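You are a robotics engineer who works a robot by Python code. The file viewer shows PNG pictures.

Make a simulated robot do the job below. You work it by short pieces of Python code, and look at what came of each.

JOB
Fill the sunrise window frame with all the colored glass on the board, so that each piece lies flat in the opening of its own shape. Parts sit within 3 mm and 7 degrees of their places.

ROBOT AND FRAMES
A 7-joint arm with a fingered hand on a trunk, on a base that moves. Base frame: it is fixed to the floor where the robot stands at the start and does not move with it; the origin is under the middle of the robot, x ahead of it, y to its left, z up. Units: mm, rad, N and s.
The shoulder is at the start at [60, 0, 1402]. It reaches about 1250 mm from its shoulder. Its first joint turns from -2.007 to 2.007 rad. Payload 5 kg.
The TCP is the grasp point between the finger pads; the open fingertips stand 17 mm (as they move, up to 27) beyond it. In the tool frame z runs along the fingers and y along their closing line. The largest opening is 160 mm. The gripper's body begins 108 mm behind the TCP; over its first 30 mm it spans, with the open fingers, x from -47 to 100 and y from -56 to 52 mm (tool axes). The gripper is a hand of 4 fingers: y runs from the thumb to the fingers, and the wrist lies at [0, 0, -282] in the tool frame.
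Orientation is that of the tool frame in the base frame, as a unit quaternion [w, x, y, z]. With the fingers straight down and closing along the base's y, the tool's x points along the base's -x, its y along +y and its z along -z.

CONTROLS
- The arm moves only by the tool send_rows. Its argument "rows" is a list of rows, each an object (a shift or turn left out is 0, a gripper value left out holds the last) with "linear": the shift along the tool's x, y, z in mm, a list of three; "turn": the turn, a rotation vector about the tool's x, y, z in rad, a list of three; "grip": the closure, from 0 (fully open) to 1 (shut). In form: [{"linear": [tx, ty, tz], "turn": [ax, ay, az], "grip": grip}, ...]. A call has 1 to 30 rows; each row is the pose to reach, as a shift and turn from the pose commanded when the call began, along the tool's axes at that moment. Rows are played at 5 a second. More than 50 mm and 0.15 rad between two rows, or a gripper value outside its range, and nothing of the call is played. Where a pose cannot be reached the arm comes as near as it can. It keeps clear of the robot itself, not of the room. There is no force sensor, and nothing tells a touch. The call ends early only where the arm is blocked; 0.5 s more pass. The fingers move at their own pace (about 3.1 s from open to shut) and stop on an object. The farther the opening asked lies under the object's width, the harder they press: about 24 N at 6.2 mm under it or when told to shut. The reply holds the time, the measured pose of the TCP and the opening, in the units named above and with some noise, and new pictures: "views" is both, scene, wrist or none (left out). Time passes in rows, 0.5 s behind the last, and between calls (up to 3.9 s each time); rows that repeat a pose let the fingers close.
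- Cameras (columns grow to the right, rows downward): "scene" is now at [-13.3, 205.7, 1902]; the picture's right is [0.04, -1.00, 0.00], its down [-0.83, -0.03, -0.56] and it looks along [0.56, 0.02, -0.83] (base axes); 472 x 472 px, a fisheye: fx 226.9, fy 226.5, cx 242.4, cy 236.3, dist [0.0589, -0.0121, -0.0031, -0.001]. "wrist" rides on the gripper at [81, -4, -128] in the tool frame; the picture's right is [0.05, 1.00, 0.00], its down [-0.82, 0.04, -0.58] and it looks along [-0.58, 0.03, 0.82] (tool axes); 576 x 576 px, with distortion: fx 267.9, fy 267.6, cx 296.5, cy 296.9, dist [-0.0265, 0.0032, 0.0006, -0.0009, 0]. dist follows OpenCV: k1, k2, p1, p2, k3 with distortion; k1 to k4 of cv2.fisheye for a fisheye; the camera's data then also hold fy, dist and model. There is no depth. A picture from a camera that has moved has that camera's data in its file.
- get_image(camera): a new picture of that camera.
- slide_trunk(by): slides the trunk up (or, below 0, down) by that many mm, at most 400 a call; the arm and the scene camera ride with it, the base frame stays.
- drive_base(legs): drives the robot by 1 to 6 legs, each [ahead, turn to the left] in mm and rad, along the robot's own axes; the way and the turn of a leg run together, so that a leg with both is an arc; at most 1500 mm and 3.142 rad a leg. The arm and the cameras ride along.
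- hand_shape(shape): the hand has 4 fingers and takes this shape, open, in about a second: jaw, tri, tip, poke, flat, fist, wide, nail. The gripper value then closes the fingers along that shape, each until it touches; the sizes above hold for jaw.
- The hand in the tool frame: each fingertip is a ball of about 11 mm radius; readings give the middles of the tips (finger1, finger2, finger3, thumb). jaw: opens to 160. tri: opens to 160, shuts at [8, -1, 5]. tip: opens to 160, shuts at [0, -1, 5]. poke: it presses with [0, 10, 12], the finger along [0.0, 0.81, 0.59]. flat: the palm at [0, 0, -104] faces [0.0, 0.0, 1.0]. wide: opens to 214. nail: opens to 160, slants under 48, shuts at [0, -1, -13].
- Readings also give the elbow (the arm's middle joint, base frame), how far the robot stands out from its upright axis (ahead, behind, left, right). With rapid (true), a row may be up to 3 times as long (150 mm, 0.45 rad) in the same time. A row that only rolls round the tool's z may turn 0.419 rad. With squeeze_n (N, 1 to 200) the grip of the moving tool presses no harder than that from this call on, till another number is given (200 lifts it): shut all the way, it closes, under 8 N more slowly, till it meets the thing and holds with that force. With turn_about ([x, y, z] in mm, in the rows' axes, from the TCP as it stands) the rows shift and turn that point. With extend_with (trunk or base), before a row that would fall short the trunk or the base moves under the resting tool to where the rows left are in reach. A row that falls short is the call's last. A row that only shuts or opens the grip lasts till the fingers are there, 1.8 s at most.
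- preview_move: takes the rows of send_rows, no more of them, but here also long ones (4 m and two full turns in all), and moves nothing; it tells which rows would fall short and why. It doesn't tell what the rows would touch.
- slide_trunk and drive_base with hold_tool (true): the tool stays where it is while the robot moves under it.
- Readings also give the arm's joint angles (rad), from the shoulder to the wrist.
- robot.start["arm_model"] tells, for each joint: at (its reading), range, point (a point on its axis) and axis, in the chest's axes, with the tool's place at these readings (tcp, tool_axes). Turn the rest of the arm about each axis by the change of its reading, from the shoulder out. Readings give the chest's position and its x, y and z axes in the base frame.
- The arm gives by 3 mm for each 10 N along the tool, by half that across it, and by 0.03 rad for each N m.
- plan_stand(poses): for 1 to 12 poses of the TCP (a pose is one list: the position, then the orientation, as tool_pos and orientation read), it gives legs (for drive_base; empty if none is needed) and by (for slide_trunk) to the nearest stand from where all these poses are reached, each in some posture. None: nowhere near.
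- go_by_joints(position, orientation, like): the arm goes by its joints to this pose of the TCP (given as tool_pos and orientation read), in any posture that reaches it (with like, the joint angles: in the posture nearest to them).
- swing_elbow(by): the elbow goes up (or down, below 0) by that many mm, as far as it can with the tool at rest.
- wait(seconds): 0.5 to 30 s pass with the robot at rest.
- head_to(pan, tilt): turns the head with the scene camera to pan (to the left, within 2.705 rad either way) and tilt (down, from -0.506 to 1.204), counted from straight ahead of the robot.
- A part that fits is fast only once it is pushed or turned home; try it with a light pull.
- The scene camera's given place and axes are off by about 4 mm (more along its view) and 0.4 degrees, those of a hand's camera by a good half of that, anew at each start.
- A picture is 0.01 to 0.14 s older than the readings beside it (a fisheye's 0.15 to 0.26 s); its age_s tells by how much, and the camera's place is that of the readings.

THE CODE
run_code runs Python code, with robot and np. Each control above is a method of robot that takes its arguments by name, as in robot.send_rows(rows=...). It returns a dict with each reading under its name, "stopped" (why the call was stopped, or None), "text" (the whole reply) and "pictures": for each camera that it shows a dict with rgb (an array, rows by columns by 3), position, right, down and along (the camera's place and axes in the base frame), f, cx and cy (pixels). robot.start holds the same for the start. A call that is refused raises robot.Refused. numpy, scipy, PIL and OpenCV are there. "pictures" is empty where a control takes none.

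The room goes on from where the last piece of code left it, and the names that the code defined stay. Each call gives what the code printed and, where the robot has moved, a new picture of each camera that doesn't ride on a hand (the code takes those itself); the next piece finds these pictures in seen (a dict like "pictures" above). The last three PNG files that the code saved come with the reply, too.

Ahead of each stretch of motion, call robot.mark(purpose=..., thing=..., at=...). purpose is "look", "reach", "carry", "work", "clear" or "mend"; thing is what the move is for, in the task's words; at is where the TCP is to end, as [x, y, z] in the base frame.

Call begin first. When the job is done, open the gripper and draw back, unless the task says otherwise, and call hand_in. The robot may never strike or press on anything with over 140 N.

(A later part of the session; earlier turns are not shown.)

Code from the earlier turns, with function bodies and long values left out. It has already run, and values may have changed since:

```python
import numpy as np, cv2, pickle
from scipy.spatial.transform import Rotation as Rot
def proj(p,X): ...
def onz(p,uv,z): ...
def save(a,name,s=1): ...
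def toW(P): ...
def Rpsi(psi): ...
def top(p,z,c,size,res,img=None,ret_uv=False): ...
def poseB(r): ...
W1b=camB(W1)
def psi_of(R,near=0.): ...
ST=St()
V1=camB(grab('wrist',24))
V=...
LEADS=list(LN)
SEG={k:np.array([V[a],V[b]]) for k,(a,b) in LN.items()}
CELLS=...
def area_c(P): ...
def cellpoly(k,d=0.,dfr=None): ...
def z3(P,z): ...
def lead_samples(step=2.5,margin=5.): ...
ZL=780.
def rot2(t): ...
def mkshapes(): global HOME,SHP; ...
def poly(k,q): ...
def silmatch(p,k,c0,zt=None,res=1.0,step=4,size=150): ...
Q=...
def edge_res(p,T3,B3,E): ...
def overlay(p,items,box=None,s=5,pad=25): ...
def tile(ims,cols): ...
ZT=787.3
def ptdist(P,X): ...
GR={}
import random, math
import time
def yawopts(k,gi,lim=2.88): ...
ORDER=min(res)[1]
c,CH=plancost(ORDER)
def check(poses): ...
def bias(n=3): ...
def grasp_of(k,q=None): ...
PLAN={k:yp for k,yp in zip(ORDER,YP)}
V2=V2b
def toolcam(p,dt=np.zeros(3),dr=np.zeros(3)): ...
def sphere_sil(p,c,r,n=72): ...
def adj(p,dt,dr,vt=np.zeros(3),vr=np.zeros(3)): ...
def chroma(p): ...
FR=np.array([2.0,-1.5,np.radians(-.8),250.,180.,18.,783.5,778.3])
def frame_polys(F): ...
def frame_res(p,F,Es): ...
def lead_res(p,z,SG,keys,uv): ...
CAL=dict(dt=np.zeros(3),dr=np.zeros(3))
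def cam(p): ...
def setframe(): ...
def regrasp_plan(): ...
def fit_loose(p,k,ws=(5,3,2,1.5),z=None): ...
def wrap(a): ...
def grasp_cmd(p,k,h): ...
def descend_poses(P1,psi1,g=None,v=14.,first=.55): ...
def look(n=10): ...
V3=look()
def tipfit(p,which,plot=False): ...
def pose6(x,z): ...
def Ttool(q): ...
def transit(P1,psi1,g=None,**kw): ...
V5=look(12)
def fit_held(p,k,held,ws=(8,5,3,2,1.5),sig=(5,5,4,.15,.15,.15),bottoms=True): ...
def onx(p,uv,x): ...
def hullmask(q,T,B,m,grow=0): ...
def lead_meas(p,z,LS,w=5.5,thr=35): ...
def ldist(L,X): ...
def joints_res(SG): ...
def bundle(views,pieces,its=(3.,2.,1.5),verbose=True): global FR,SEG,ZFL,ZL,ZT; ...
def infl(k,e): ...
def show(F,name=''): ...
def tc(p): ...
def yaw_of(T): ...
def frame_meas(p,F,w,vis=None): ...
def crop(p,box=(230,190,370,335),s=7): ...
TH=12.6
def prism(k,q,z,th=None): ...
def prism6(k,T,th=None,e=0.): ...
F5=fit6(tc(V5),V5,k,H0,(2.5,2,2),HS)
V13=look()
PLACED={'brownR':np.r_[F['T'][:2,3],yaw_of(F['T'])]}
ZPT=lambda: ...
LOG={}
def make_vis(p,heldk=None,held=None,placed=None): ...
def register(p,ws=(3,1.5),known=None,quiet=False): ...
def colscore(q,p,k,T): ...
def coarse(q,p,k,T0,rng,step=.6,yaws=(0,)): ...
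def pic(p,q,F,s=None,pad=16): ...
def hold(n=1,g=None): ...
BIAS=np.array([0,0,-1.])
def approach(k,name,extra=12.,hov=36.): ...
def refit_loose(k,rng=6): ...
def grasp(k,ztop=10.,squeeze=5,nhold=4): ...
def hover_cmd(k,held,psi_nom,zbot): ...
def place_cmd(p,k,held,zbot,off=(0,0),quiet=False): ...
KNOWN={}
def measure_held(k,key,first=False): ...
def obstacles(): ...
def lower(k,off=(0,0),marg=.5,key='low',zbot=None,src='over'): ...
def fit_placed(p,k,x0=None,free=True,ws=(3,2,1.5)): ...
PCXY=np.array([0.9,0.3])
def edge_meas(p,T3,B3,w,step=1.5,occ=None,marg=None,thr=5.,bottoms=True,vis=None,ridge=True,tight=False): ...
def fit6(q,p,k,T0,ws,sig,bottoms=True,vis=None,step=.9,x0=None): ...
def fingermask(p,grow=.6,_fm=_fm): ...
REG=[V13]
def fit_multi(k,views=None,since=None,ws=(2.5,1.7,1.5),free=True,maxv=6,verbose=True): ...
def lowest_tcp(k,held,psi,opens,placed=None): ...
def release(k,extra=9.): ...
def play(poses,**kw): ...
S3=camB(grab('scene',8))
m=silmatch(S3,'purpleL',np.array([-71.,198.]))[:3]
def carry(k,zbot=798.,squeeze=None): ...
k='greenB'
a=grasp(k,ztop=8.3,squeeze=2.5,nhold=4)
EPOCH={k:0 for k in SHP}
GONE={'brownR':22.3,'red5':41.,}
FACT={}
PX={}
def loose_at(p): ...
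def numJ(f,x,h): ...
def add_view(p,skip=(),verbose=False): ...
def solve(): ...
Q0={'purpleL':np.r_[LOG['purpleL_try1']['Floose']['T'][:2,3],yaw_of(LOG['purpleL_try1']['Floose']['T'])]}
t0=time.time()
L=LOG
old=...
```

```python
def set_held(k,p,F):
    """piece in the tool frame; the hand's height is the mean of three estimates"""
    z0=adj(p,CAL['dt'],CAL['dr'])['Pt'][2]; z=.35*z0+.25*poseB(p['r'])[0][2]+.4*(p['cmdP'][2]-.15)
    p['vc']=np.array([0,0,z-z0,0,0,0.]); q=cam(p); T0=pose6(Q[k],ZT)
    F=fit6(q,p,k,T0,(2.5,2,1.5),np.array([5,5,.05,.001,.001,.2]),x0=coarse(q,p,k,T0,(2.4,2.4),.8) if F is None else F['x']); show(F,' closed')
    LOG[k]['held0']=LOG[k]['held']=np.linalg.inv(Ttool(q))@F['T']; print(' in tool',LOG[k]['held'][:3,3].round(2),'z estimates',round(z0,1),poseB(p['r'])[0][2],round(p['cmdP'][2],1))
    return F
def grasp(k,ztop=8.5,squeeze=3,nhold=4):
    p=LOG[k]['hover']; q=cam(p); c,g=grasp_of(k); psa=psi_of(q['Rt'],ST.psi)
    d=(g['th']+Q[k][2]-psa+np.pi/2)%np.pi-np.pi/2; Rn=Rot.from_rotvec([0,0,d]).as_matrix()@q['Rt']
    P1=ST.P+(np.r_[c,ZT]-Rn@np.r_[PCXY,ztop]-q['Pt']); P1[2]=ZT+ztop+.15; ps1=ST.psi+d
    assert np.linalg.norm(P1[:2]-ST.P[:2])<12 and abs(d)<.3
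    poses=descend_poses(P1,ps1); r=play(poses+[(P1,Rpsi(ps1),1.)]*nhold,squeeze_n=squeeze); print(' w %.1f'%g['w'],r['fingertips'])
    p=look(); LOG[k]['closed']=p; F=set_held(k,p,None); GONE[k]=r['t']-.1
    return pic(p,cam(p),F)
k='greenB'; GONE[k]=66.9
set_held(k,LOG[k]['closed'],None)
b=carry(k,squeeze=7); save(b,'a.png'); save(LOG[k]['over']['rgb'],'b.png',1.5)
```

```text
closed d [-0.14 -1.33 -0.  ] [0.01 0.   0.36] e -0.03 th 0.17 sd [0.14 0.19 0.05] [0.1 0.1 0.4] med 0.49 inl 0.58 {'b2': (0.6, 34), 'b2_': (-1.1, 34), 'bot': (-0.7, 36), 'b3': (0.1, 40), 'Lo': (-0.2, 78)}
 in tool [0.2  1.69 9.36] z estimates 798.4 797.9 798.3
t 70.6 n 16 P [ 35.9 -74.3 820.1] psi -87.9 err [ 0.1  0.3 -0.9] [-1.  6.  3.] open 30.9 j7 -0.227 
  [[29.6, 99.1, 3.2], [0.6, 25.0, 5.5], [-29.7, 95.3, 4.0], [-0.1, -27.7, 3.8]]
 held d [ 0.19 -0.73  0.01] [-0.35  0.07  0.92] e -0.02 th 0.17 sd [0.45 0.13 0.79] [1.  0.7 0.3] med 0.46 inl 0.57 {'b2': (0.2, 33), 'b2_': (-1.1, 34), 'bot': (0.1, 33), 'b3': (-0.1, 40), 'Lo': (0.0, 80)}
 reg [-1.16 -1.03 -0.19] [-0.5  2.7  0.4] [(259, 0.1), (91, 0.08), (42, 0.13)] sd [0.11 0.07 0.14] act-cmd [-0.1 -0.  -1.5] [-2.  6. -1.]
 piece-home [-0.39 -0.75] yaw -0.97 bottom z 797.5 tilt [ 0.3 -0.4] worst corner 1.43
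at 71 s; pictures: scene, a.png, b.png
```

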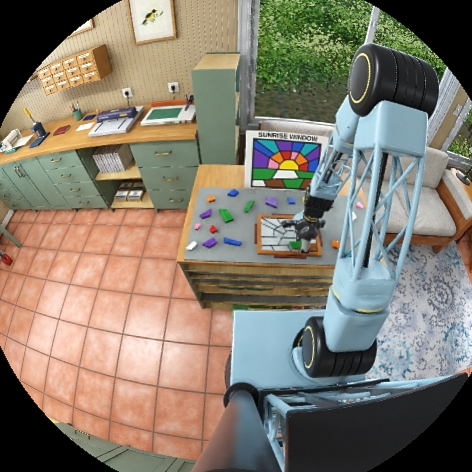

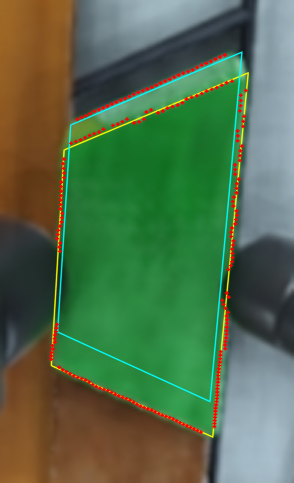

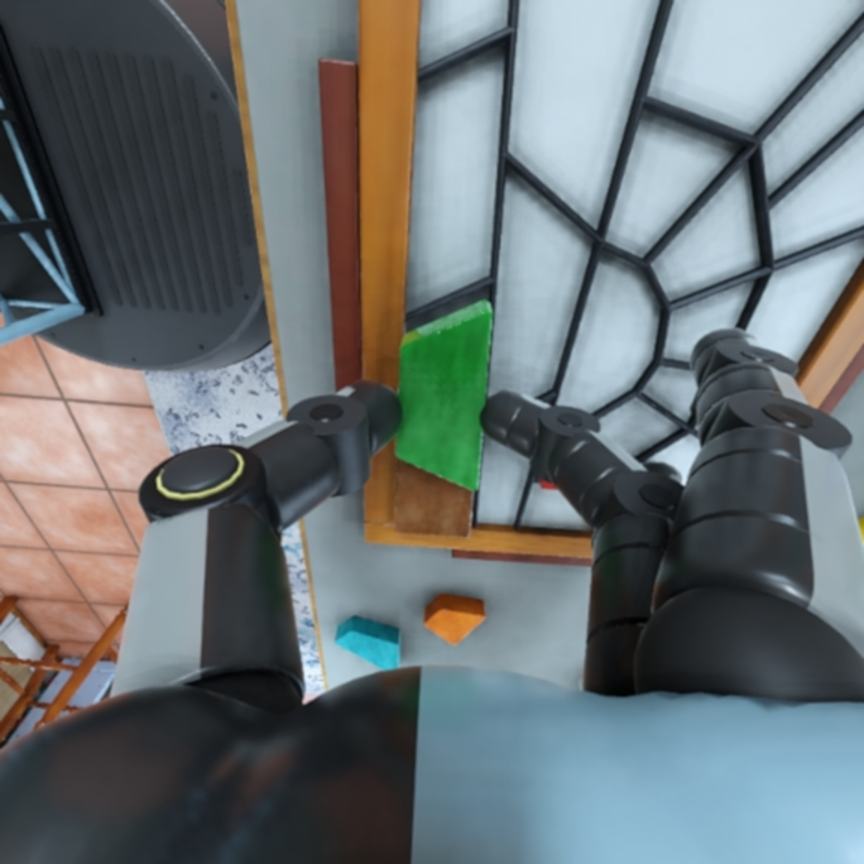

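```python
a=lower(k,off=(.15,.1),zbot=785.2); save(a,'a.png')
```

```text
lowest TCP (finger, thumb) [803.8 808.5 798.6] bottom 785.2, drop 4.5
t 71.7 n 3 P [ 36.2 -72.9 807.8] psi -86.9 err [-0.1  0.8 -0.9] [ 2.  6. -3.] open 30.9 j7 -0.232 
 held d [-0.01 -0.12 -0.04] [ 0.01  0.18 -0.06] e 0.13 th 0.16 sd [0.2  0.13 0.27] [0.3 0.5 0.2] med 0.50 inl 0.64 {'b2': (0.3, 34), 'b2_': (-0.7, 34), 'bot': (-0.3, 32), 'b3': (0.1, 41), 'Lo': (-0.1, 80)}
 reg [-0.58 -1.06 -0.24] [-1.   0.9  1.1] [(237, 0.1), (88, 0.05), (49, 0.16)] sd [0.09 0.06 0.13] act-cmd [-0.4  0.2 -0.5] [ 0.  5. -3.]
 piece-home [-0.09  0.22] yaw -0.10 bottom z 786.3 tilt [ 0.4 -0.5] worst corner 0.30
at 72 s; pictures: scene, a.png
```

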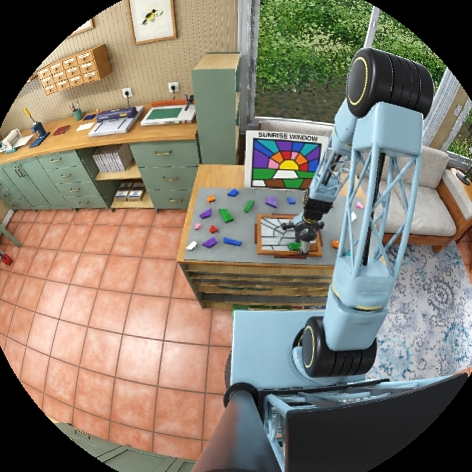

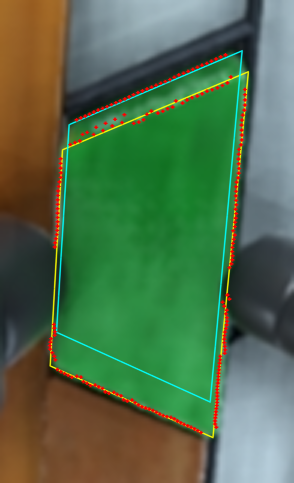

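```python
a=release(k)
for gi in range(len(GR['purpleL'])): print([CELLS['purpleL'][e] for e in GR['purpleL'][gi]['edges']],np.degrees(yawopts('purpleL',gi)).round().tolist())
save(a,'a.png'); print(Q['purpleL'])
```

```text
t 73.2 n 1 P [ 36.2 -72.8 807.9] psi -86.9 err [-0.1  1.  -0.8] [ 2.  6. -3.] open 43.8 j7 -0.232 
 reg [-0.67 -1.06 -0.36] [-0.8  1.   0.8] [(280, 0.11), (94, 0.06), (69, 0.28)] sd [0.09 0.06 0.13] act-cmd [-0.4  0.3 -0.5] [ 0.  5. -4.]
 placed, free d [-0.28 -0.35  0.75] [-0.84 -0.12 -0.42] e 0.09 th 0.00 sd [0.59 0.15 1.13] [1.8 0.9 0.4] med 0.18 inl 0.88 {'b2': (-0.0, 34), 'bot': (-0.0, 51), 'b3': (0.1, 41), 'Lo': (-0.0, 86)}
 placed, flat d [ 0.12 -0.35  0.  ] [-0.   -0.   -0.43] e 0.18 th 0.00 sd [0.2  0.13 0.05] [0.1 0.1 0.4] med 0.18 inl 0.84 {'b2': (-0.1, 35), 'bot': (-0.0, 51), 'b3': (0.0, 41), 'Lo': (-0.1, 86)}
 shift in tool axes [-0.1  -0.36 -0.  ]
['left', 'ring0'] [[-9.0, -185.0], [-189.0, -5.0]]
['ray1', 'H'] [[71.0, -105.0]]
[-66.86825345 188.60654155   3.07177948]
at 73 s; pictures: scene, a.png
```

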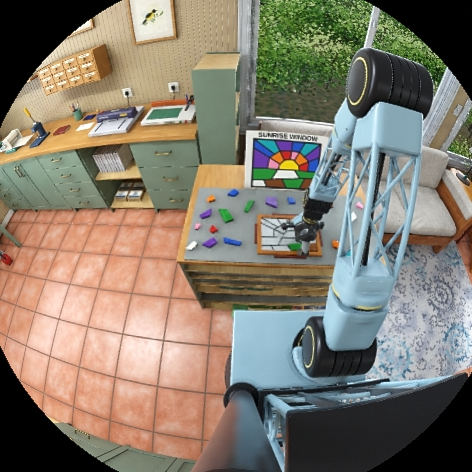

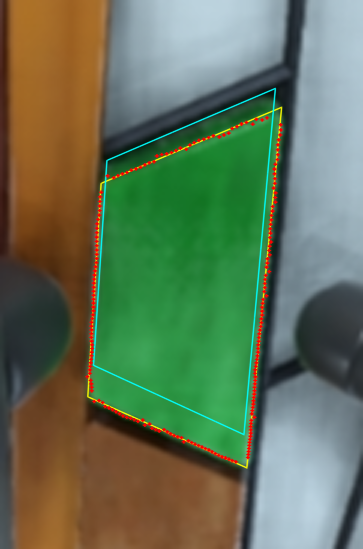

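```python
k='purpleL'; PLAN[k]=yawopts(k,0)[1]; print(np.degrees(PLAN[k]))
a=approach(k,'large purple glass piece for the left of the sky')
save(a,'a.png'); save(LOG[k]['hover']['rgb'],'b.png',1.5)
```

```text
[-189.   -5.]
t 77.0 n 17 P [-70.1 190.6 835.1] psi -189.0 err [-0.2  1.7 -0.7] [-0.  2.  4.] open 64.7 j7 1.381 
 loose d [ 0.92  3.25 -0.  ] [0.   0.   5.82] e -0.15 th 0.07 sd [0.15 0.14 0.05] [0.1 0.1 0.4] med 0.25 inl 0.78 {'left': (0.2, 71), 'H': (0.1, 51), 'H_': (-0.8, 42), 'ring0': (0.1, 40), 'ray1': (0.0, 64)}
at 77 s; pictures: scene, a.png, b.png
```

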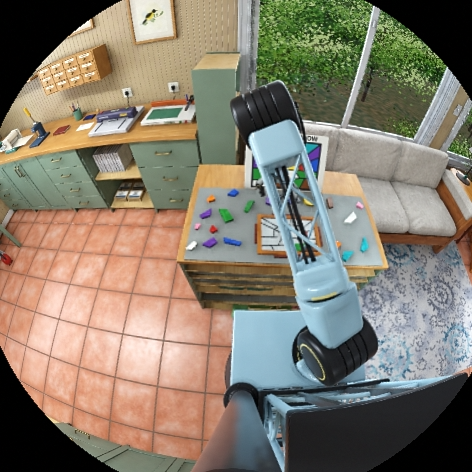

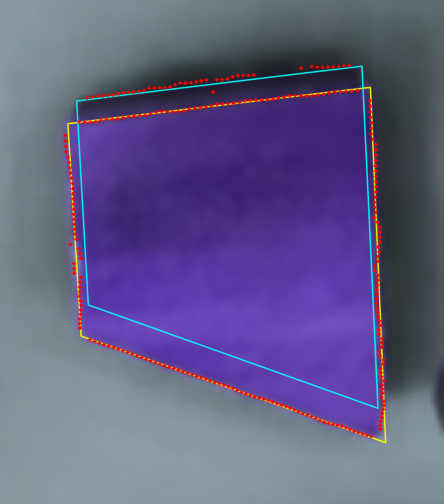

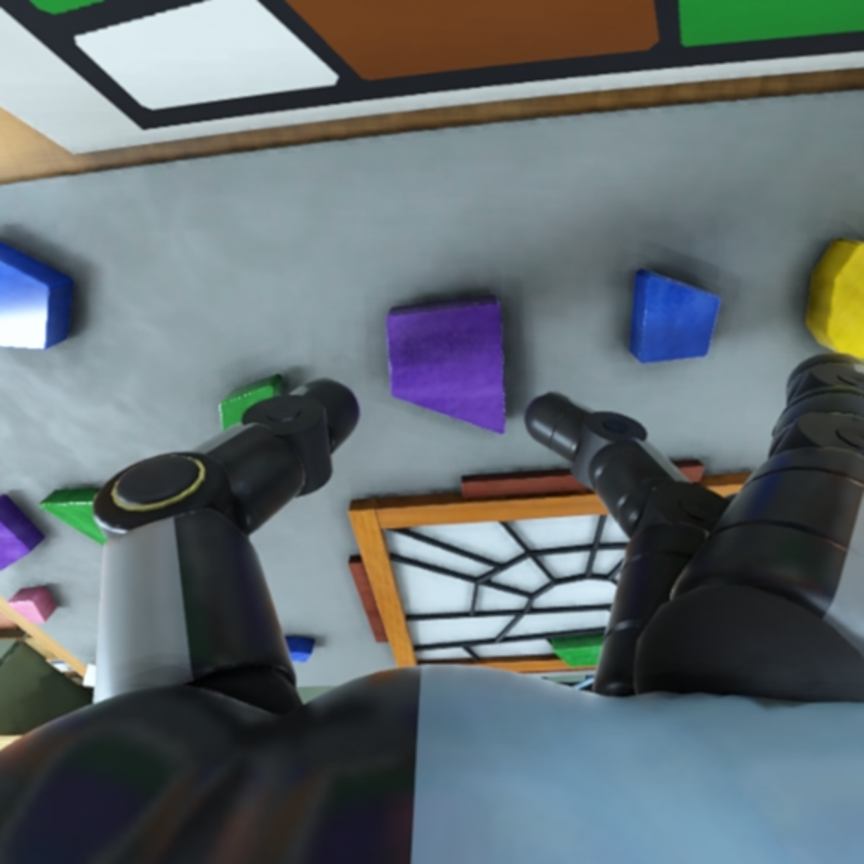

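```python
a=grasp(k,ztop=8.6,squeeze=3,nhold=4)
w=grasp_of(k)[1]['w']; assert w-8<ST.r['opening']<w-.5,ST.r['opening']
b=carry(k,squeeze=8)
save(tile([a,b],2),'a.png')
```

```text
t 80.6 n 10 P [-67.8 191.7 797.1] psi -183.3 err [ 0.1  1.  -0.4] [0. 0. 1.] open 50.3 j7 1.283 
 w 53.2 [[29.8, 112.0, -5.9], [-0.1, 35.5, 5.8], [-29.7, 116.2, -7.1], [0.4, -37.8, 4.0]]
 closed d [0. 0. 0.] [0. 0. 0.] e 0.00 th 0.00 sd [0.15 0.18 0.05] [0.1 0.1 0.4] med 0.44 inl 0.64 {'left': (-0.5, 69), 'H': (1.0, 51), 'H_': (0.3, 49), 'ring0': (0.5, 25), 'ray1': (-0.2, 65)}
 in tool [0.5  2.39 8.42] z estimates 797.1 797.1 797.5
t 86.4 n 27 P [-94.9  11.6 819.5] psi -5.3 err [-0.9  0.5 -0.5] [-3.  6.  0.] open 48.1 j7 -1.047 
  [[29.5, 95.0, 4.9], [-0.1, 35.5, 5.8], [-29.9, 95.0, 5.3], [0.1, -36.7, 3.6]]
 held d [-0.2   0.78 -0.42] [-0.09 -1.14 -0.06] e 0.06 th 0.02 sd [0.41 0.16 0.72] [0.9 0.7 0.4] med 0.21 inl 0.82 {'left': (-0.1, 60), 'H': (0.0, 51), 'H_': (-0.1, 51), 'ring0': (0.0, 23), 'ray1': (-0.1, 65)}
 reg [-0.48  0.46 -1.3 ] [-0.5  0.4 -0.3] [(231, 0.07), (151, 0.1), (0, 0)] sd [0.08 0.06 0.13] act-cmd [ 0.1  0.7 -1.7] [-6.  6. -2.]
 piece-home [-0.77  1.03] yaw -0.05 bottom z 797.7 tilt [ 0.4 -0.9] worst corner 1.32
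at 86 s; pictures: scene, a.png
```

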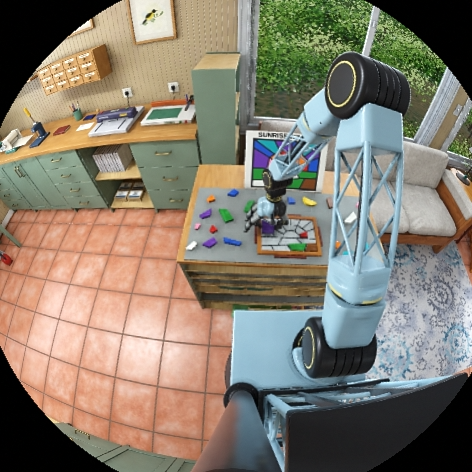

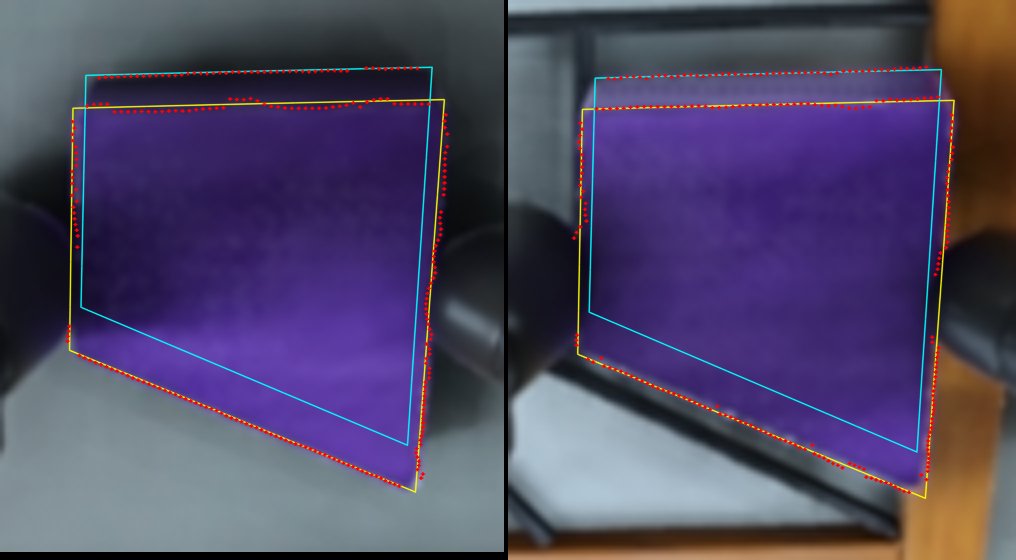

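```python
import scipy.optimize as so
def least_squares(f,x0,**kw):
    x0=np.asarray(x0,float); off=np.ones_like(x0)*1e-9
    if 'loss' not in kw and not isinstance(kw.get('x_scale'),str):
        sc=np.array(kw.get('x_scale',np.ones_like(x0)),float)
        s=so.least_squares(lambda y:f(x0+y*sc),np.zeros_like(x0),diff_step=None,max_nfev=kw.get('max_nfev',25),xtol=1e-5,ftol=1e-6)
        s.x=x0+s.x*sc; s.jac=s.jac/sc; return s
    return so.least_squares(f,np.round(x0,9),**kw)
def measure_held(k,key,first=False,p=None):
    p=p or look(); LOG[k][key]=p; H=LOG[k]['held0'] if first else LOG[k]['held']
    if first: x0=coarse(tc(p),p,k,H,(1.8,3.),.6); F=fit6(tc(p),p,k,H,(2,1.7,1.5),np.array([.7,5,.5,.02,.04,.05]),x0=x0)
    else: F=fit6(tc(p),p,k,H,(1.5,1.3),np.array([.25,.25,.2,.005,.01,.004]))
    show(F,' held'); LOG[k]['held']=F['T']; LOG[k]['F'+key]=F; make_vis(p,k,F['T']); register(p,known=KNOWN); place_cmd(p,k,F['T'],790.)
    return pic(p,tc(p),F)
set_held(k,LOG[k]['closed'],None); measure_held(k,'over',True,LOG[k]['over'])
def toward_finger(d=.4): return Rpsi(ST.psi)[:2,1]*d
a=lower(k,off=toward_finger(.3),zbot=784.5); save(a,'a.png')
```

```text
closed d [ 0.51 -0.5  -0.  ] [ 0.    0.   -0.07] e -0.03 th 0.08 sd [0.14 0.14 0.05] [0.1 0.1 0.3] med 0.31 inl 0.75 {'left': (0.0, 68), 'H': (0.1, 45), 'H_': (-0.6, 48), 'ring0': (-0.0, 29), 'ray1': (0.0, 65)}
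 in tool [0.03 2.93 8.42] z estimates 797.1 797.1 797.5
 held d [ 0.12  0.26 -0.09] [ 0.03 -1.31 -0.22] e 0.10 th 0.03 sd [0.27 0.15 0.44] [0.9 0.7 0.4] med 0.22 inl 0.82 {'left': (-0.0, 60), 'H': (-0.1, 51), 'H_': (-0.1, 51), 'ring0': (0.0, 23), 'ray1': (-0.1, 65)}
 reg [-0.48  0.46 -1.3 ] [-0.5  0.4 -0.3] [(231, 0.07), (151, 0.1), (0, 0)] sd [0.08 0.06 0.13] act-cmd [ 0.1  0.7 -1.7] [-6.  6. -2.]
 piece-home [-0.76  1.2 ] yaw 0.04 bottom z 797.4 tilt [ 0.2 -1.1] worst corner 1.44
 lowest TCP (finger, thumb) [808.5 803.9 807.6] bottom 784.5, drop 3.8
t 87.3 n 3 P [-93.   10.  806.7] psi -5.3 err [ 0.6  0.1 -0.4] [-3.  8. -2.] open 48.5 j7 -1.04 
 held d [ 0.05 -0.09  0.02] [-0.    0.57 -0.08] e -0.03 th 0.07 sd [0.16 0.13 0.19] [0.3 0.5 0.2] med 0.33 inl 0.69 {'left': (-0.2, 57), 'H': (0.7, 50), 'H_': (-0.2, 51), 'ring0': (-0.6, 23), 'ray1': (0.2, 65)}
 reg [-0.16  0.49 -0.76] [-1.4  0.6 -0.9] [(228, 0.08), (129, 0.15), (0, 0)] sd [0.07 0.06 0.11] act-cmd [-0.   0.5  0.5] [-3.  7. -2.]
 piece-home [-0.35 -0.22] yaw 0.08 bottom z 786.7 tilt [ 0.3 -0.7] worst corner 0.47
at 87 s; pictures: scene, a.png
```

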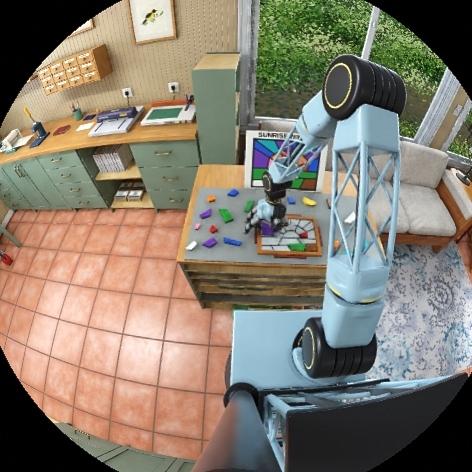

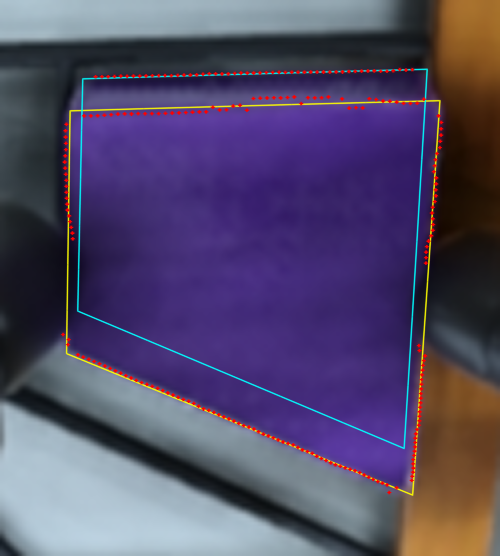

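```python
a=release(k); save(a,'a.png')
for j in PLACED: fit_multi(j)
```

```text
t 89.0 n 1 P [-93.6   9.2 808.8] psi -5.3 err [ 0.  -0.7  1.7] [-0.  2. -1.] open 63.5 j7 -1.033 
 reg [ 0.28  0.13 -0.05] [-0.6  0.  -0.4] [(224, 0.06), (138, 0.13), (0, 0)] sd [0.07 0.06 0.11] act-cmd [0.6 0.2 0.6] [-0.  2. -3.]
 placed, free d [ 0.64 -0.39  0.48] [-1.24  0.28  0.15] e 0.05 th 0.00 sd [0.15 0.53 0.93] [0.7 1.3 0.4] med 0.22 inl 0.83 {'left': (-0.1, 72), 'H': (0.1, 47), 'ring0': (-0.1, 40), 'ray1': (0.0, 65)}
 placed, flat d [ 0.62 -0.44  0.  ] [-0.    0.    0.11] e 0.07 th 0.00 sd [0.12 0.17 0.05] [0.1 0.1 0.3] med 0.22 inl 0.80 {'left': (-0.1, 72), 'H': (0.7, 49), 'ring0': (-0.2, 40), 'ray1': (0.1, 65)}
 shift in tool axes [ 0.38 -0.66 -0.  ]
brownR   3 views  dxy [-0.12 -0.86] yaw -0.3 dz 0.69±0.35 tilt [-0.1 -0.1] ± [1.2 0.7] corners [0.7 0.7 0.7 0.7] e 0.02 med 0.30
red5     2 views  dxy [-0.58 -0.08] yaw -0.3 dz 0.18±0.22 tilt [-1.6 -0.3] ± [1.4 0.8] corners [-0.3  0.   0.4  0.6] e 0.10 med 0.34
greenB   1 views  dxy [-0.49 -0.36] yaw -0.4 dz 1.23±1.79 tilt [-1.  -0.1] ± [2.4 1.2] corners [1.  1.5 1.6 0.9] e 0.06 med 0.18
purpleL  1 views  dxy [ 0.62 -0.55] yaw 0.1 dz 0.66±1.34 tilt [-1.1  0.2] ± [0.9 1.7] corners [-0.1  1.3  1.1  0.4] e 0.03 med 0.24
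at 89 s; pictures: scene, a.png
```

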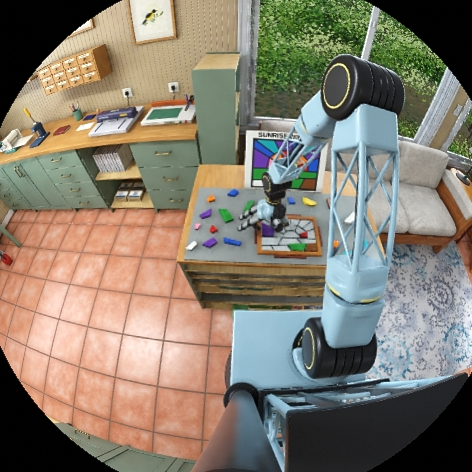

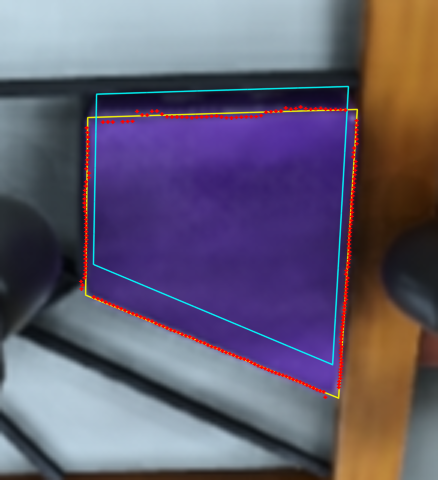

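```python
TH=12.9; ZFL=780.85; FR[7]=ZFL; ZLOW=22.; OBX,OBZ=obstacles(); ZTOP=9.2
for j in PLACED:
    Ff=fit_multi(j,free=False,verbose=False); PLACED[j]=np.r_[Ff['T'][:2,3],yaw_of(Ff['T'])]
    if len(Ff['use'])>=2: KNOWN[j]=PLACED[j]
def need(k,gi,psi):
    g=GR[k][gi]; R=Rpsi(psi)[:2,:2]; P=HOME[k]+g['c']
    C=[(P+R@[0,sg*(o/2+11.5)],ZLOW) for sg in (1,-1) for o in np.linspace(g['w']-3,g['w']+8,3)]+[(P+R@[x,y],15.5) for x in (30,-30) for y in (98,106)]
    base=0
    for c,low in C:
        d=np.linalg.norm(OBX-c,axis=1); m=d<12
        if m.any(): base=max(base,(OBZ[m]+np.sqrt(144-d[m]**2)-12).max()+low)
    per={}
    for j in SHP:
        if j==k: continue
        d=ptdist(SHP[j]+HOME[j],np.array([c for c,l in C])); z=[ZPT()+np.sqrt(144-x*x)-12+l for x,(c,l) in zip(d,C) if x<12]
        if z and max(z)>base: per[j]=max(z)
    return base,per
def pickblock(k,gi,pp):
    g=GR[k][gi]; R=Rpsi(pp)[:2,:2]; P=rot2(Q[k][2])@g['c']+Q[k][:2]; X=np.array([P+R@[0,sg*(g['w']/2+12+e)] for sg in (1,-1) for e in (0,6)])
    return {j:float(ptdist(poly(j,Q[j]),X).min()-12) for j in SHP if j!=k and j not in PLACED and ptdist(poly(j,Q[j]),X).min()<19}
def build_opts():
    global OPT
    OPT={}
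    for k in SHP:
        if k in PLACED: continue
        OPT[k]=[]
        for gi,g in enumerate(GR[k]):
            if g['ang']>18.5 or g['com']>1.5: continue
            cg=g['cost']%100
            for pp,ph in yawopts(k,gi): OPT[k].append(dict(gi=gi,pp=pp,ph=ph,cg=cg,need=need(k,gi,ph),pk=pickblock(k,gi,pp)))
def seqcost(order,psi0,full=False):
    done=set(PLACED); st=[(0,psi0,[])]
    for k in order:
        new=[]
        for o in OPT[k]:
            z=max([o['need'][0]]+[v for j,v in o['need'][1].items() if j in done]); drop=max(0,z+.6-ZTOP-TH-ZFL)
            own=o['cg']*1.2+max(0,drop-2.5)*.3*(1+(GR[k][o['gi']]['ang']/14)**2)+sum(max(0,7-d)*.8 for j,d in o['pk'].items() if j not in done)
            e=abs(o['pp']-o['ph']); own+=.35*(e+.15*e*e)
            b=min(st,key=lambda s:s[0]+.35*(abs(s[1]-o['pp'])+.15*(s[1]-o['pp'])**2)); d=abs(b[1]-o['pp'])
            new.append((b[0]+own+.35*(d+.15*d*d),o['ph'],b[2]+[(o,drop)] if full else None))
        st=new; done.add(k)
    b=min(st,key=lambda s:s[0]); return b if full else b[0]
def replan(N=14000,seeds=4,start=None):
    global ORDER
    build_opts(); best=None
    for sd in range(seeds):
        rnd=random.Random(sd); cur=[k for k in ORDER if k not in PLACED]; fc=seqcost(cur,ST.psi)
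        if best is None: best=(fc,cur)
        for it in range(N):
            T=1.5*(0.03/1.5)**(it/N); o=list(cur); x=o.pop(rnd.randrange(len(o))); o.insert(rnd.randrange(len(o)+1),x); fo=seqcost(o,ST.psi)
            if fo<fc or rnd.random()<math.exp((fc-fo)/T):
                cur,fc=o,fo
                if fc<best[0]: best=(fc,cur)
    ORDER=best[1]; b=seqcost(ORDER,ST.psi,True); print('cost',b[0])
    for k,(o,drop) in zip(ORDER,b[2]):
        g=GR[k][o['gi']]; CH[k]=(o['gi'],drop>9); PLAN[k]=(o['pp'],o['ph'])
        print('%-8s'%k,[CELLS[k][e] for e in g['edges']],'w %.0f ang %.0f g %.0f drop %.1f pick %.0f place %.0f'%(g['w'],g['ang'],area_c(SHP[k])[0]*TH*.0025,drop,np.degrees(o['pp']),np.degrees(o['ph'])),o['pk'])
replan()
```

```text
cost 64.64851179370316
brownL   ['Lo', 'bot'] w 28 ang 3 g 60 drop 6.9 pick -0 place -88 {}
orange4  ['ring4', 'sun4'] w 33 ang 2 g 35 drop 3.3 pick -116 place -133 {}
greenR   ['H', 'Lo'] w 23 ang 3 g 55 drop 13.4 pick -201 place -88 {}
pink3    ['ring3', 'sun3'] w 28 ang 12 g 17 drop 1.7 pick -110 place -102 {}
pink0    ['ray1', 'H'] w 27 ang 15 g 33 drop 1.7 pick -130 place -105 {}
orange1  ['ring1', 'sun1'] w 36 ang 7 g 33 drop 3.0 pick -141 place -49 {}
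whiteB   ['Lo', 'bot'] w 22 ang 3 g 32 drop 6.4 pick -36 place 92 {}
blueT    ['ray3', 'ray4'] w 33 ang 12 g 35 drop 1.7 pick 80 place -15 {}
tealL    ['top', 'dg1'] w 32 ang 17 g 61 drop 6.5 pick -13 place 72 {}
yellow   ['sun2', 'H'] w 35 ang 12 g 65 drop 1.7 pick 69 place -81 {}
purpleR  ['dg2', 'ray5'] w 29 ang 8 g 50 drop 5.3 pick -59 place -56 {}
greenL   ['H', 'Lo'] w 38 ang 3 g 98 drop 13.4 pick 29 place -88 {}
purpleT  ['top', 'ring2'] w 33 ang 2 g 53 drop 6.4 pick -49 place -89 {}
blueL    ['dg1', 'ray1'] w 19 ang 3 g 47 drop 13.4 pick -103 place -122 {}
red2     ['ring2', 'sun2'] w 28 ang 6 g 26 drop 13.4 pick -131 place -82 {}
blueR    ['ring5', 'right'] w 34 ang 0 g 46 drop 13.4 pick -41 place -181 {}
tealR    ['ray4', 'dg2'] w 33 ang 11 g 54 drop 13.4 pick -216 place -218 {'orange4': 6.45681746398105}
whiteM   ['H', 'Lo'] w 31 ang 3 g 81 drop 13.4 pick -228 place -88 {}
at 89 s; pictures: none, as the robot has not moved
```

```python
NAMES=dict(brownL='long brown glass piece for the bottom row',orange4='orange glass ray for the right of the sun',greenR='narrow green glass piece for the right of the middle row',pink3='small pink glass ray above the sun',pink0='pink glass ray for the left of the sun',orange1='orange glass ray for the left of the sun',whiteB='small white glass piece for the lower left corner',blueT='blue glass piece for the top of the sky',tealL='teal glass piece for the upper left of the sky',yellow='yellow glass sun',purpleR='purple glass piece for the right of the sky',greenL='wide green glass piece for the left of the middle row',purpleT='purple glass piece for the top of the sky',blueL='long blue glass piece for the upper left corner',red2='red glass ray above the sun',blueR='blue glass piece for the right of the sky',tealR='teal glass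 piece for the upper right of the sky',whiteM='long white glass piece for the middle row')
def mass(k): return area_c(SHP[k])[0]*TH*.0025
def fetch(k,ztop=None):
    a=approach(k,NAMES[k]); F=LOG[k]['Floose']; save(a,'a.png')
    assert F['inl']>.55 and len(F['per'])>=len(SHP[k])-(len(SHP[k])>4),'loose fit doubtful'
    return fetch2(k,ztop,a)
def fetch2(k,ztop=None,a=None):
    g=grasp_of(k)[1]
    b=grasp(k,ztop=ztop or (8.9 if g['ang']<9 else 8.5),squeeze=3,nhold=4); ims=[x for x in (a,b) if x is not None]; save(tile(ims,2),'a.png')
    assert g['w']-8<ST.r['opening']<g['w']+.3,'grip doubtful'
    c=carry(k,squeeze=8 if mass(k)>70 else 7 if mass(k)>45 else 5); save(tile(ims+[c],3),'a.png')
def fit_placed(p,k,x0=None,free=True,ws=(2.5,2,1.5)):
    q=cam(p); T0=pose6(np.r_[HOME[k],0],ZPT())
    x=coarse(q,p,k,T0,(2.4,2.4),.6) if x0 is None else x0
    return fit6(q,p,k,T0,ws,np.array([2,2,1.5,.06,.06,.05]) if free else np.array([2,2,.05,.001,.001,.05]),x0=x,bottoms=False)
def update_known(verbose=False):
    for j in PLACED:
        Ff=fit_multi(j,free=False,verbose=False,ws=(2,1.5),maxv=4)
        if Ff is None: continue
        PLACED[j]=np.r_[Ff['T'][:2,3],yaw_of(Ff['T'])]
        if len(Ff['use'])>=2: KNOWN[j]=PLACED[j]
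def nudge_to(k,key):
    p=LOG[k][key]; P1,ps1=place_cmd(p,k,LOG[k]['held'],LOG[k]['zb'],np.array(LOG[k]['off'],float),quiet=True); P1[2]=ST.P[2]
    play([(P1,Rpsi(ps1),None)]*2); return measure_held(k,key)
def put(k,off=None,tol=.65,marg=.7):
    H=LOG[k]['held']; w=grasp_of(k)[1]['w']; drop=max(lowest_tcp(k,H,ST.psi,(w-3,w+8)))+marg-H[2,3]-TH-ZFL
    off=toward_finger(np.interp(drop,[0,5,13],[0,.35,.45])) if off is None else off
    ims=[lower(k,off=off,marg=marg)]; p=LOG[k]['low']; place_cmd(p,k,LOG[k]['held'],790.,np.array(off),quiet=True)
    if p['dev']>tol:
        ims=[nudge_to(k,'low')]; p=LOG[k]['low']; place_cmd(p,k,LOG[k]['held'],790.,np.array(off),quiet=True)
    save(ims[0],'b.png'); assert p['dev']<tol+.15,'not centred'
    Tw=Ttool(cam(p))@LOG[k]['held']; LOG[k]['Trel']=Tw
    ims.append(release(k)); save(tile(ims,2),'b.png')
    d=np.r_[PLACED[k][:2]-Tw[:2,3],0]; print(' moved on release (tool axes)',(cam(p)['Rt'].T@d)[:2].round(2),'yaw %.2f'%np.degrees(PLACED[k][2]-yaw_of(Tw)))
    dev=np.linalg.norm(poly(k,PLACED[k])-SHP[k]-HOME[k],axis=1).max(); print(' worst corner now %.2f'%dev); return dev
fetch('brownL')
```

```text
t 92.2 n 13 P [245.  207.7 834.8] psi -0.3 err [-0.2  0.9 -1. ] [-3.  4.  2.] open 40.4 j7 -1.686 
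 loose d [-1.44 -1.43  0.  ] [ 0.   -0.    1.64] e 0.18 th 0.06 sd [0.17 0.28 0.05] [0.1 0.1 0.5] med 0.67 inl 0.45 {'b1': (-0.6, 24), 'b1_': (-0.9, 20), 'bot': (-0.1, 64), 'b2': (-0.8, 34), 'Lo': (0.2, 68)}
Traceback (most recent call last):
  File "code67", line 37, in <module>
    fetch('brownL')
    ~~~~~^^^^^^^^^^
  File "code67", line 6, in fetch
    assert F['inl']>.55 and len(F['per'])>=len(SHP[k])-(len(SHP[k])>4),'loose fit doubtful'
           ^^^^^^^^^^^^^^^^^^^^^^^^^^^^^^^^^^^^^^^^^^^^^^^^^^^^^^^^^^^
AssertionError: loose fit doubtful
at 92 s; pictures: scene, a.png
```

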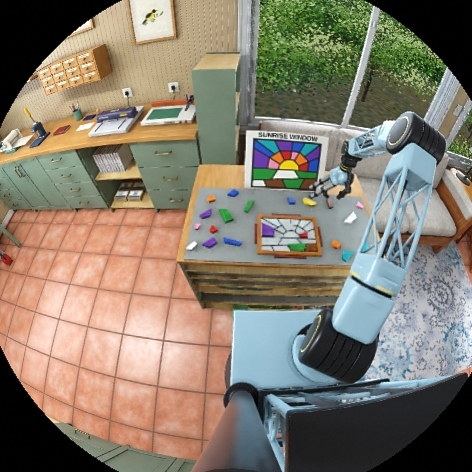

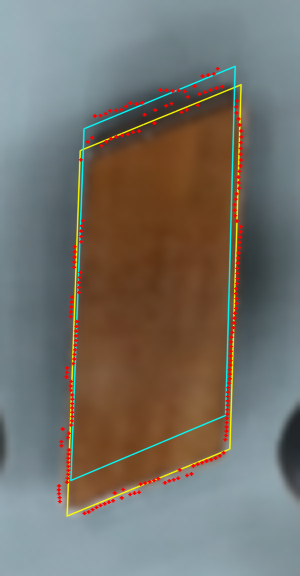

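```python
LS=lead_samples(1.5,4.); acc={}
for p in [V1,V5,V13,LOG['red5']['over'],LOG['red5']['after'],LOG['purpleL_try1']['over'],LOG['greenB']['over'],LOG['greenB']['after'],LOG['purpleL']['over'],LOG['purpleL']['after']]:
    q=cam(p); idx,uv,off,wid=lead_meas(q,ZL,LS,6.5); ok=p['visf'](q,True)(onz(q,uv,ZL))
    for n in LEADS:
        m=np.array([LS[i][0]==n for i in idx])&ok
        if m.sum()>=4: s=np.array([LS[i][1] for i in idx[m]]); acc.setdefault(n,[]).append('%.1f/%.1f(%d)'%(np.median(off[m][s<=np.median(s)]),np.median(off[m][s>=np.median(s)]),m.sum()))
for n in LEADS: print(n,acc.get(n))
print(SEG['b1'],V['b1t'],V['b1b'],SHP['brownL'])
p=LOG['brownL']['hover']; print([(round(a,3),b[:2].round(1),round(np.degrees(b[2]))) for a,b in silmatch(cam(p),'brownL',Q['brownL'][:2],res=.5,step=2,size=130)[:2]])
save(top(cam(p),ZT,Q['brownL'][:2],(70,110),.1),'a.png')
q=cam(LOG['purpleL']['after']); save(overlay(q,[(z3(cellpoly(j,1.5,0),ZL+1.4),None,None) for j in ('brownL','whiteB','greenL','whiteM')],box=[0,0,576,260],s=3),'b.png')
```

```text
H ['0.1/0.1(130)', '0.0/-0.0(63)', '-0.0/-0.0(61)', '-0.0/0.0(89)', '0.0/0.0(57)', '0.1/0.1(36)', '0.0/-0.0(79)', '0.1/-0.1(86)', '-0.0/-0.0(93)', '-0.0/-0.1(63)']
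Lo ['0.0/0.1(133)', '0.0/0.0(52)', '0.0/0.0(52)', '-0.0/0.1(81)', '0.1/0.1(75)', '-0.2/-0.2(22)', '0.0/0.0(35)', '0.0/0.0(34)', '-0.0/0.0(59)', '-0.0/0.0(59)']
dg1 ['-0.1/-0.0(51)', '0.0/0.1(51)', '-0.0/-0.0(18)', '-0.1/-0.1(13)', '0.0/0.1(50)']
dg2 ['0.0/0.0(36)', '0.0/0.0(26)', '0.0/-0.0(13)', '-0.1/0.0(39)', '-0.0/0.0(5)', '0.1/0.1(38)', '0.1/0.1(26)']
ray1 ['0.0/0.0(62)', '0.1/0.1(13)', '0.0/0.1(62)', '0.1/0.0(44)', '0.1/0.0(37)', '0.1/0.1(5)']
ray2 ['-0.1/-0.0(42)', '0.0/0.0(19)', '0.1/0.1(13)', '0.0/0.2(43)', '0.2/0.3(20)', '0.2/0.2(16)', '0.1/-0.0(12)']
ray3 ['-0.1/-0.1(33)', '0.0/0.1(24)', '0.0/0.0(18)', '-0.1/-0.0(17)', '-0.1/-0.0(24)', '-0.1/-0.1(27)', '0.1/0.2(21)']
ray4 ['0.0/0.0(40)', '0.0/0.1(29)', '0.0/0.1(31)', '-0.1/-0.1(31)', '-0.1/-0.1(40)', '-0.1/-0.1(21)', '0.0/0.0(18)', '0.0/0.0(19)']
ray5 ['0.1/0.1(44)', '0.0/-0.0(42)', '-0.0/0.0(43)', '0.1/0.1(10)']
sun0 ['-0.0/0.0(8)', '0.0/0.0(8)', '-0.0/0.0(7)', '-0.1/-0.1(5)', '-1.8/-1.7(8)', '-1.9/-1.6(8)', '-0.0/0.0(8)', '-0.1/0.0(8)']
ring0 ['-0.0/-0.0(23)', '0.1/0.1(10)', '-1.0/-1.0(22)', '0.1/0.1(21)']
sun1 ['0.0/0.0(8)', '-0.0/-0.0(8)', '-0.3/-0.0(8)', '0.0/-0.0(8)', '-0.9/-0.4(8)', '-0.8/-0.9(8)', '0.0/-0.0(4)']
ring1 ['0.0/0.1(19)', '-0.0/-0.0(19)', '0.1/0.1(19)', '0.1/-0.7(19)']
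sun2 ['0.0/0.0(10)', '-0.0/0.0(10)', '-0.0/-0.0(10)', '-0.0/0.0(9)', '0.0/0.0(10)', '0.0/0.0(10)', '-0.1/-0.1(6)']
ring2 ['-0.0/0.1(23)', '0.0/0.0(12)', '0.2/0.2(11)', '-0.1/-0.0(23)', '-0.0/0.0(8)', '0.1/0.1(23)']
sun3 ['0.0/0.1(5)', '0.0/0.0(5)', '-0.0/-0.1(5)', '-0.1/-0.1(5)', '0.0/-0.0(5)']
ring3 ['-0.1/-0.0(14)', '0.0/0.1(14)', '0.1/0.1(14)', '0.0/0.1(14)', '0.1/0.1(14)', '-0.0/-0.1(13)', '0.1/0.1(13)']
sun4 ['0.0/0.0(12)', '0.0/0.0(11)', '-0.0/-0.0(12)', '-0.0/-0.0(6)', '0.0/-0.0(12)', '0.0/-0.0(11)']
ring4 ['0.1/0.1(23)', '0.0/0.0(6)', '0.0/0.1(23)', '0.1/0.1(11)', '0.1/0.0(18)', '-0.1/-0.1(21)', '0.1/0.1(8)', '0.0/0.0(9)', '0.0/0.1(9)', '0.1/0.1(9)']
sun5 ['0.1/-0.0(8)']
ring5 ['0.0/0.0(18)', '0.0/0.0(18)', '-0.0/-0.0(18)']
m1 ['-0.0/0.0(24)', '0.1/0.1(7)', '0.1/0.1(24)', '-0.1/-0.1(24)', '-0.1/-0.1(23)', '0.1/0.1(24)', '0.0/0.0(24)']
m2 ['0.0/-0.1(18)', '0.1/1.3(13)', '-0.1/-0.1(12)', '0.0/-0.1(17)', '0.0/-0.2(10)', '-0.0/-0.0(19)', '-0.0/-0.1(19)']
b1 ['0.0/0.0(15)', '0.1/0.3(15)', '0.1/0.0(14)', '1.3/1.3(15)', '1.2/1.2(11)', '0.1/0.1(15)', '0.1/0.1(15)']
b2 ['-0.0/-0.1(20)', '0.0/1.4(19)', '-0.0/1.4(20)', '0.3/0.0(20)', '0.3/0.1(20)']
b3 ['0.0/0.0(24)']
[[-81.32582751 -62.67541724]
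 [-68.17200379 -90.63423363]] [-81.125 -62.625] [-68.125 -90.625] [[-40.77857703  11.13624621]
 [-29.41527099 -13.01677529]
 [ 41.00523015 -13.97162858]
 [ 24.08169856  16.03709766]]
[(np.float64(0.955), array([243.6, 206.2]), 88), (np.float64(0.856), array([243.6, 206.6]), -94)]
at 92 s; pictures: a.png, b.png
```

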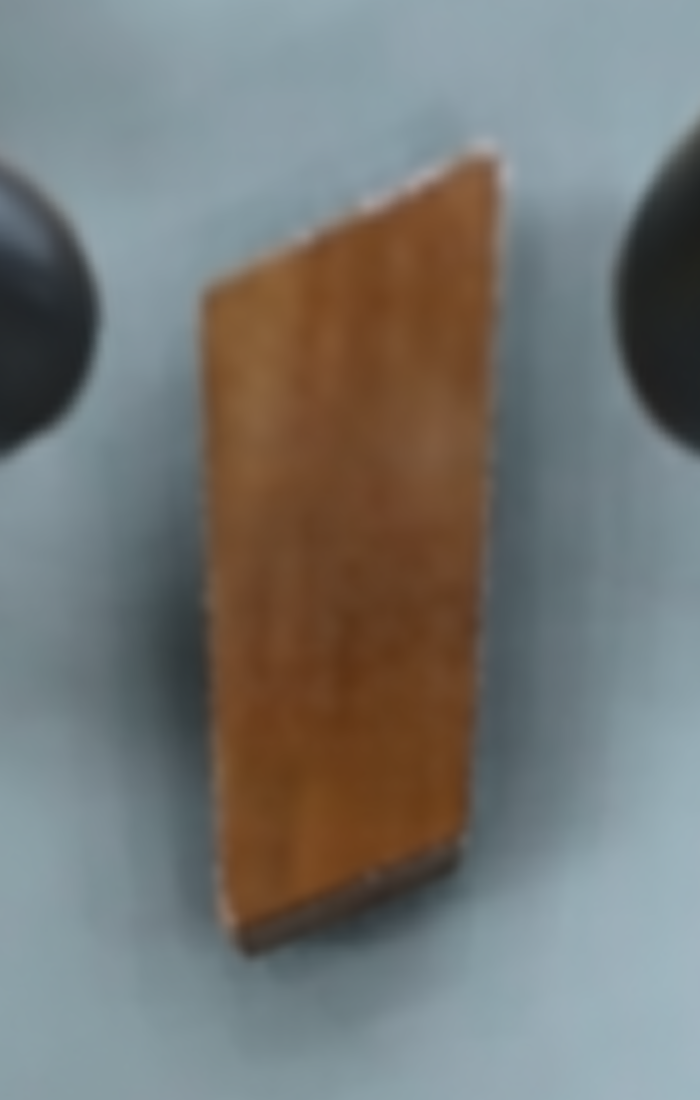

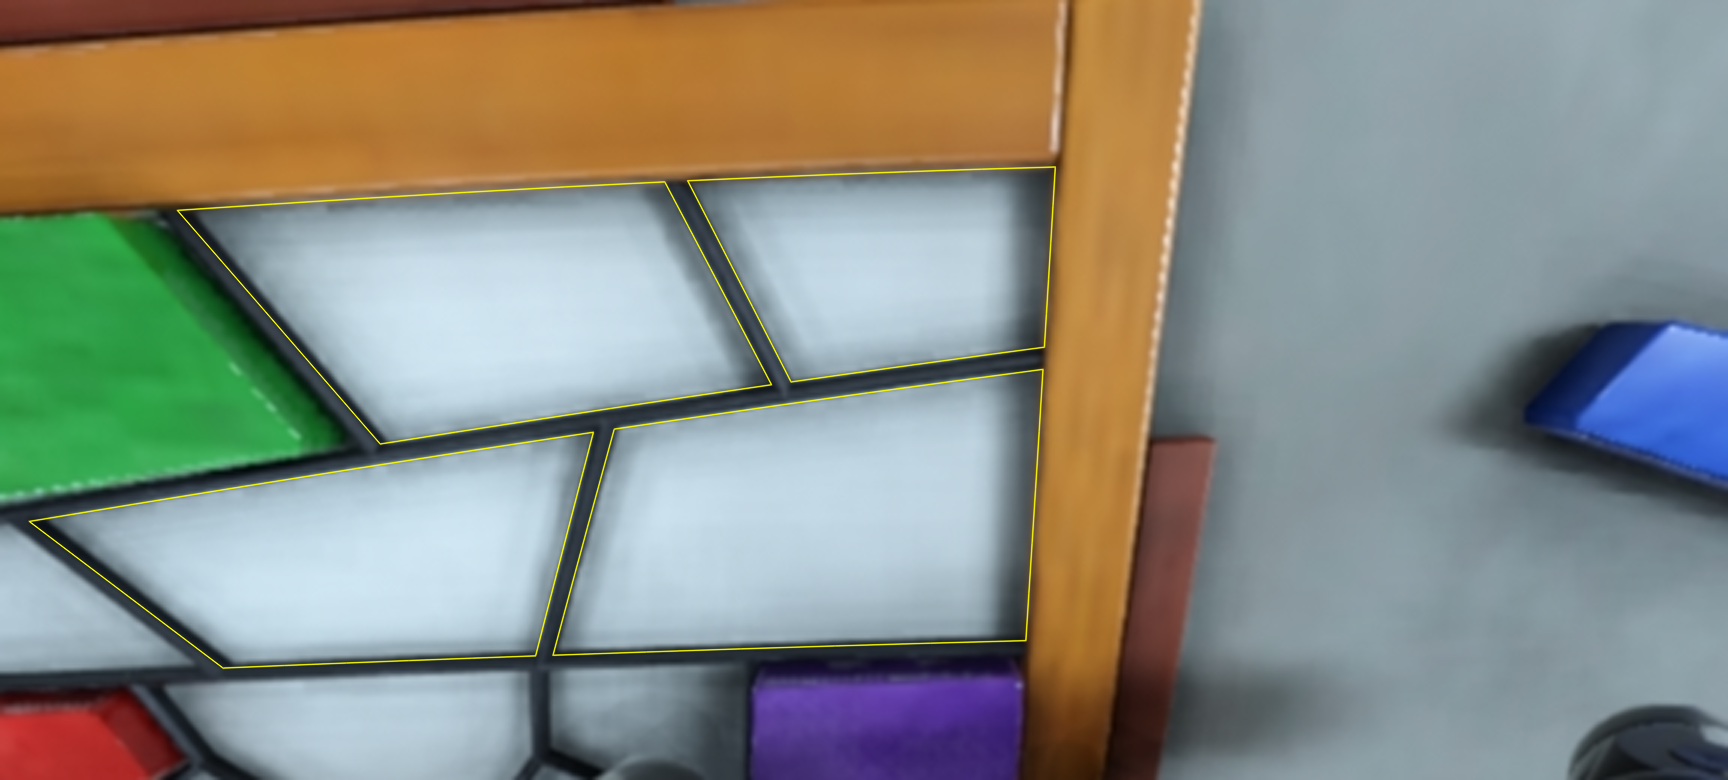

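```python
def quality(F):
    return F['inl']-.25*F['med']-.02*abs(F['x'][6])/.1+.0005*F['n']
def multi(q,p,k,T0,ws,sig,x0,dirs,**kw):
    Fs=[fit6(q,p,k,T0,ws,sig,x0=x0+np.r_[d,np.zeros(6)],**kw) for d in dirs]
    sc=[quality(F)+colscore(q,p,k,F['T'])/100 for F in Fs]; return Fs[int(np.argmax(sc))]
def refit_loose(k,rng=6):
    p=LOG[k]['hover']; q=cam(p); T0=pose6(Q[k],ZT); ex=q['Rt'][:2,0]
    x=coarse(q,p,k,T0,(rng,rng),1.2,np.radians([-9,-6,-3,0,3,6,9]))
    F=multi(q,p,k,T0,(2.5,2,1.5),np.array([9,9,.05,.001,.001,.3]),x,[ex*0,ex*1.5,-ex*1.5]); show(F,' loose'); Q[k]=np.r_[F['T'][:2,3],yaw_of(F['T'])]
    LOG[k]['Floose']=F; return pic(p,q,F)
k='brownL'; a=refit_loose(k); save(a,'a.png',1.5)
```

```text
loose d [-0.06  1.79 -0.  ] [-0.   -0.   -1.43] e -0.10 th 0.10 sd [0.14 0.2  0.05] [0.1 0.1 0.4] med 0.37 inl 0.65 {'b1': (0.2, 24), 'b1_': (-0.9, 25), 'bot': (-0.0, 73), 'b2': (0.0, 33), 'Lo': (-0.1, 68)}
at 92 s; pictures: a.png
```

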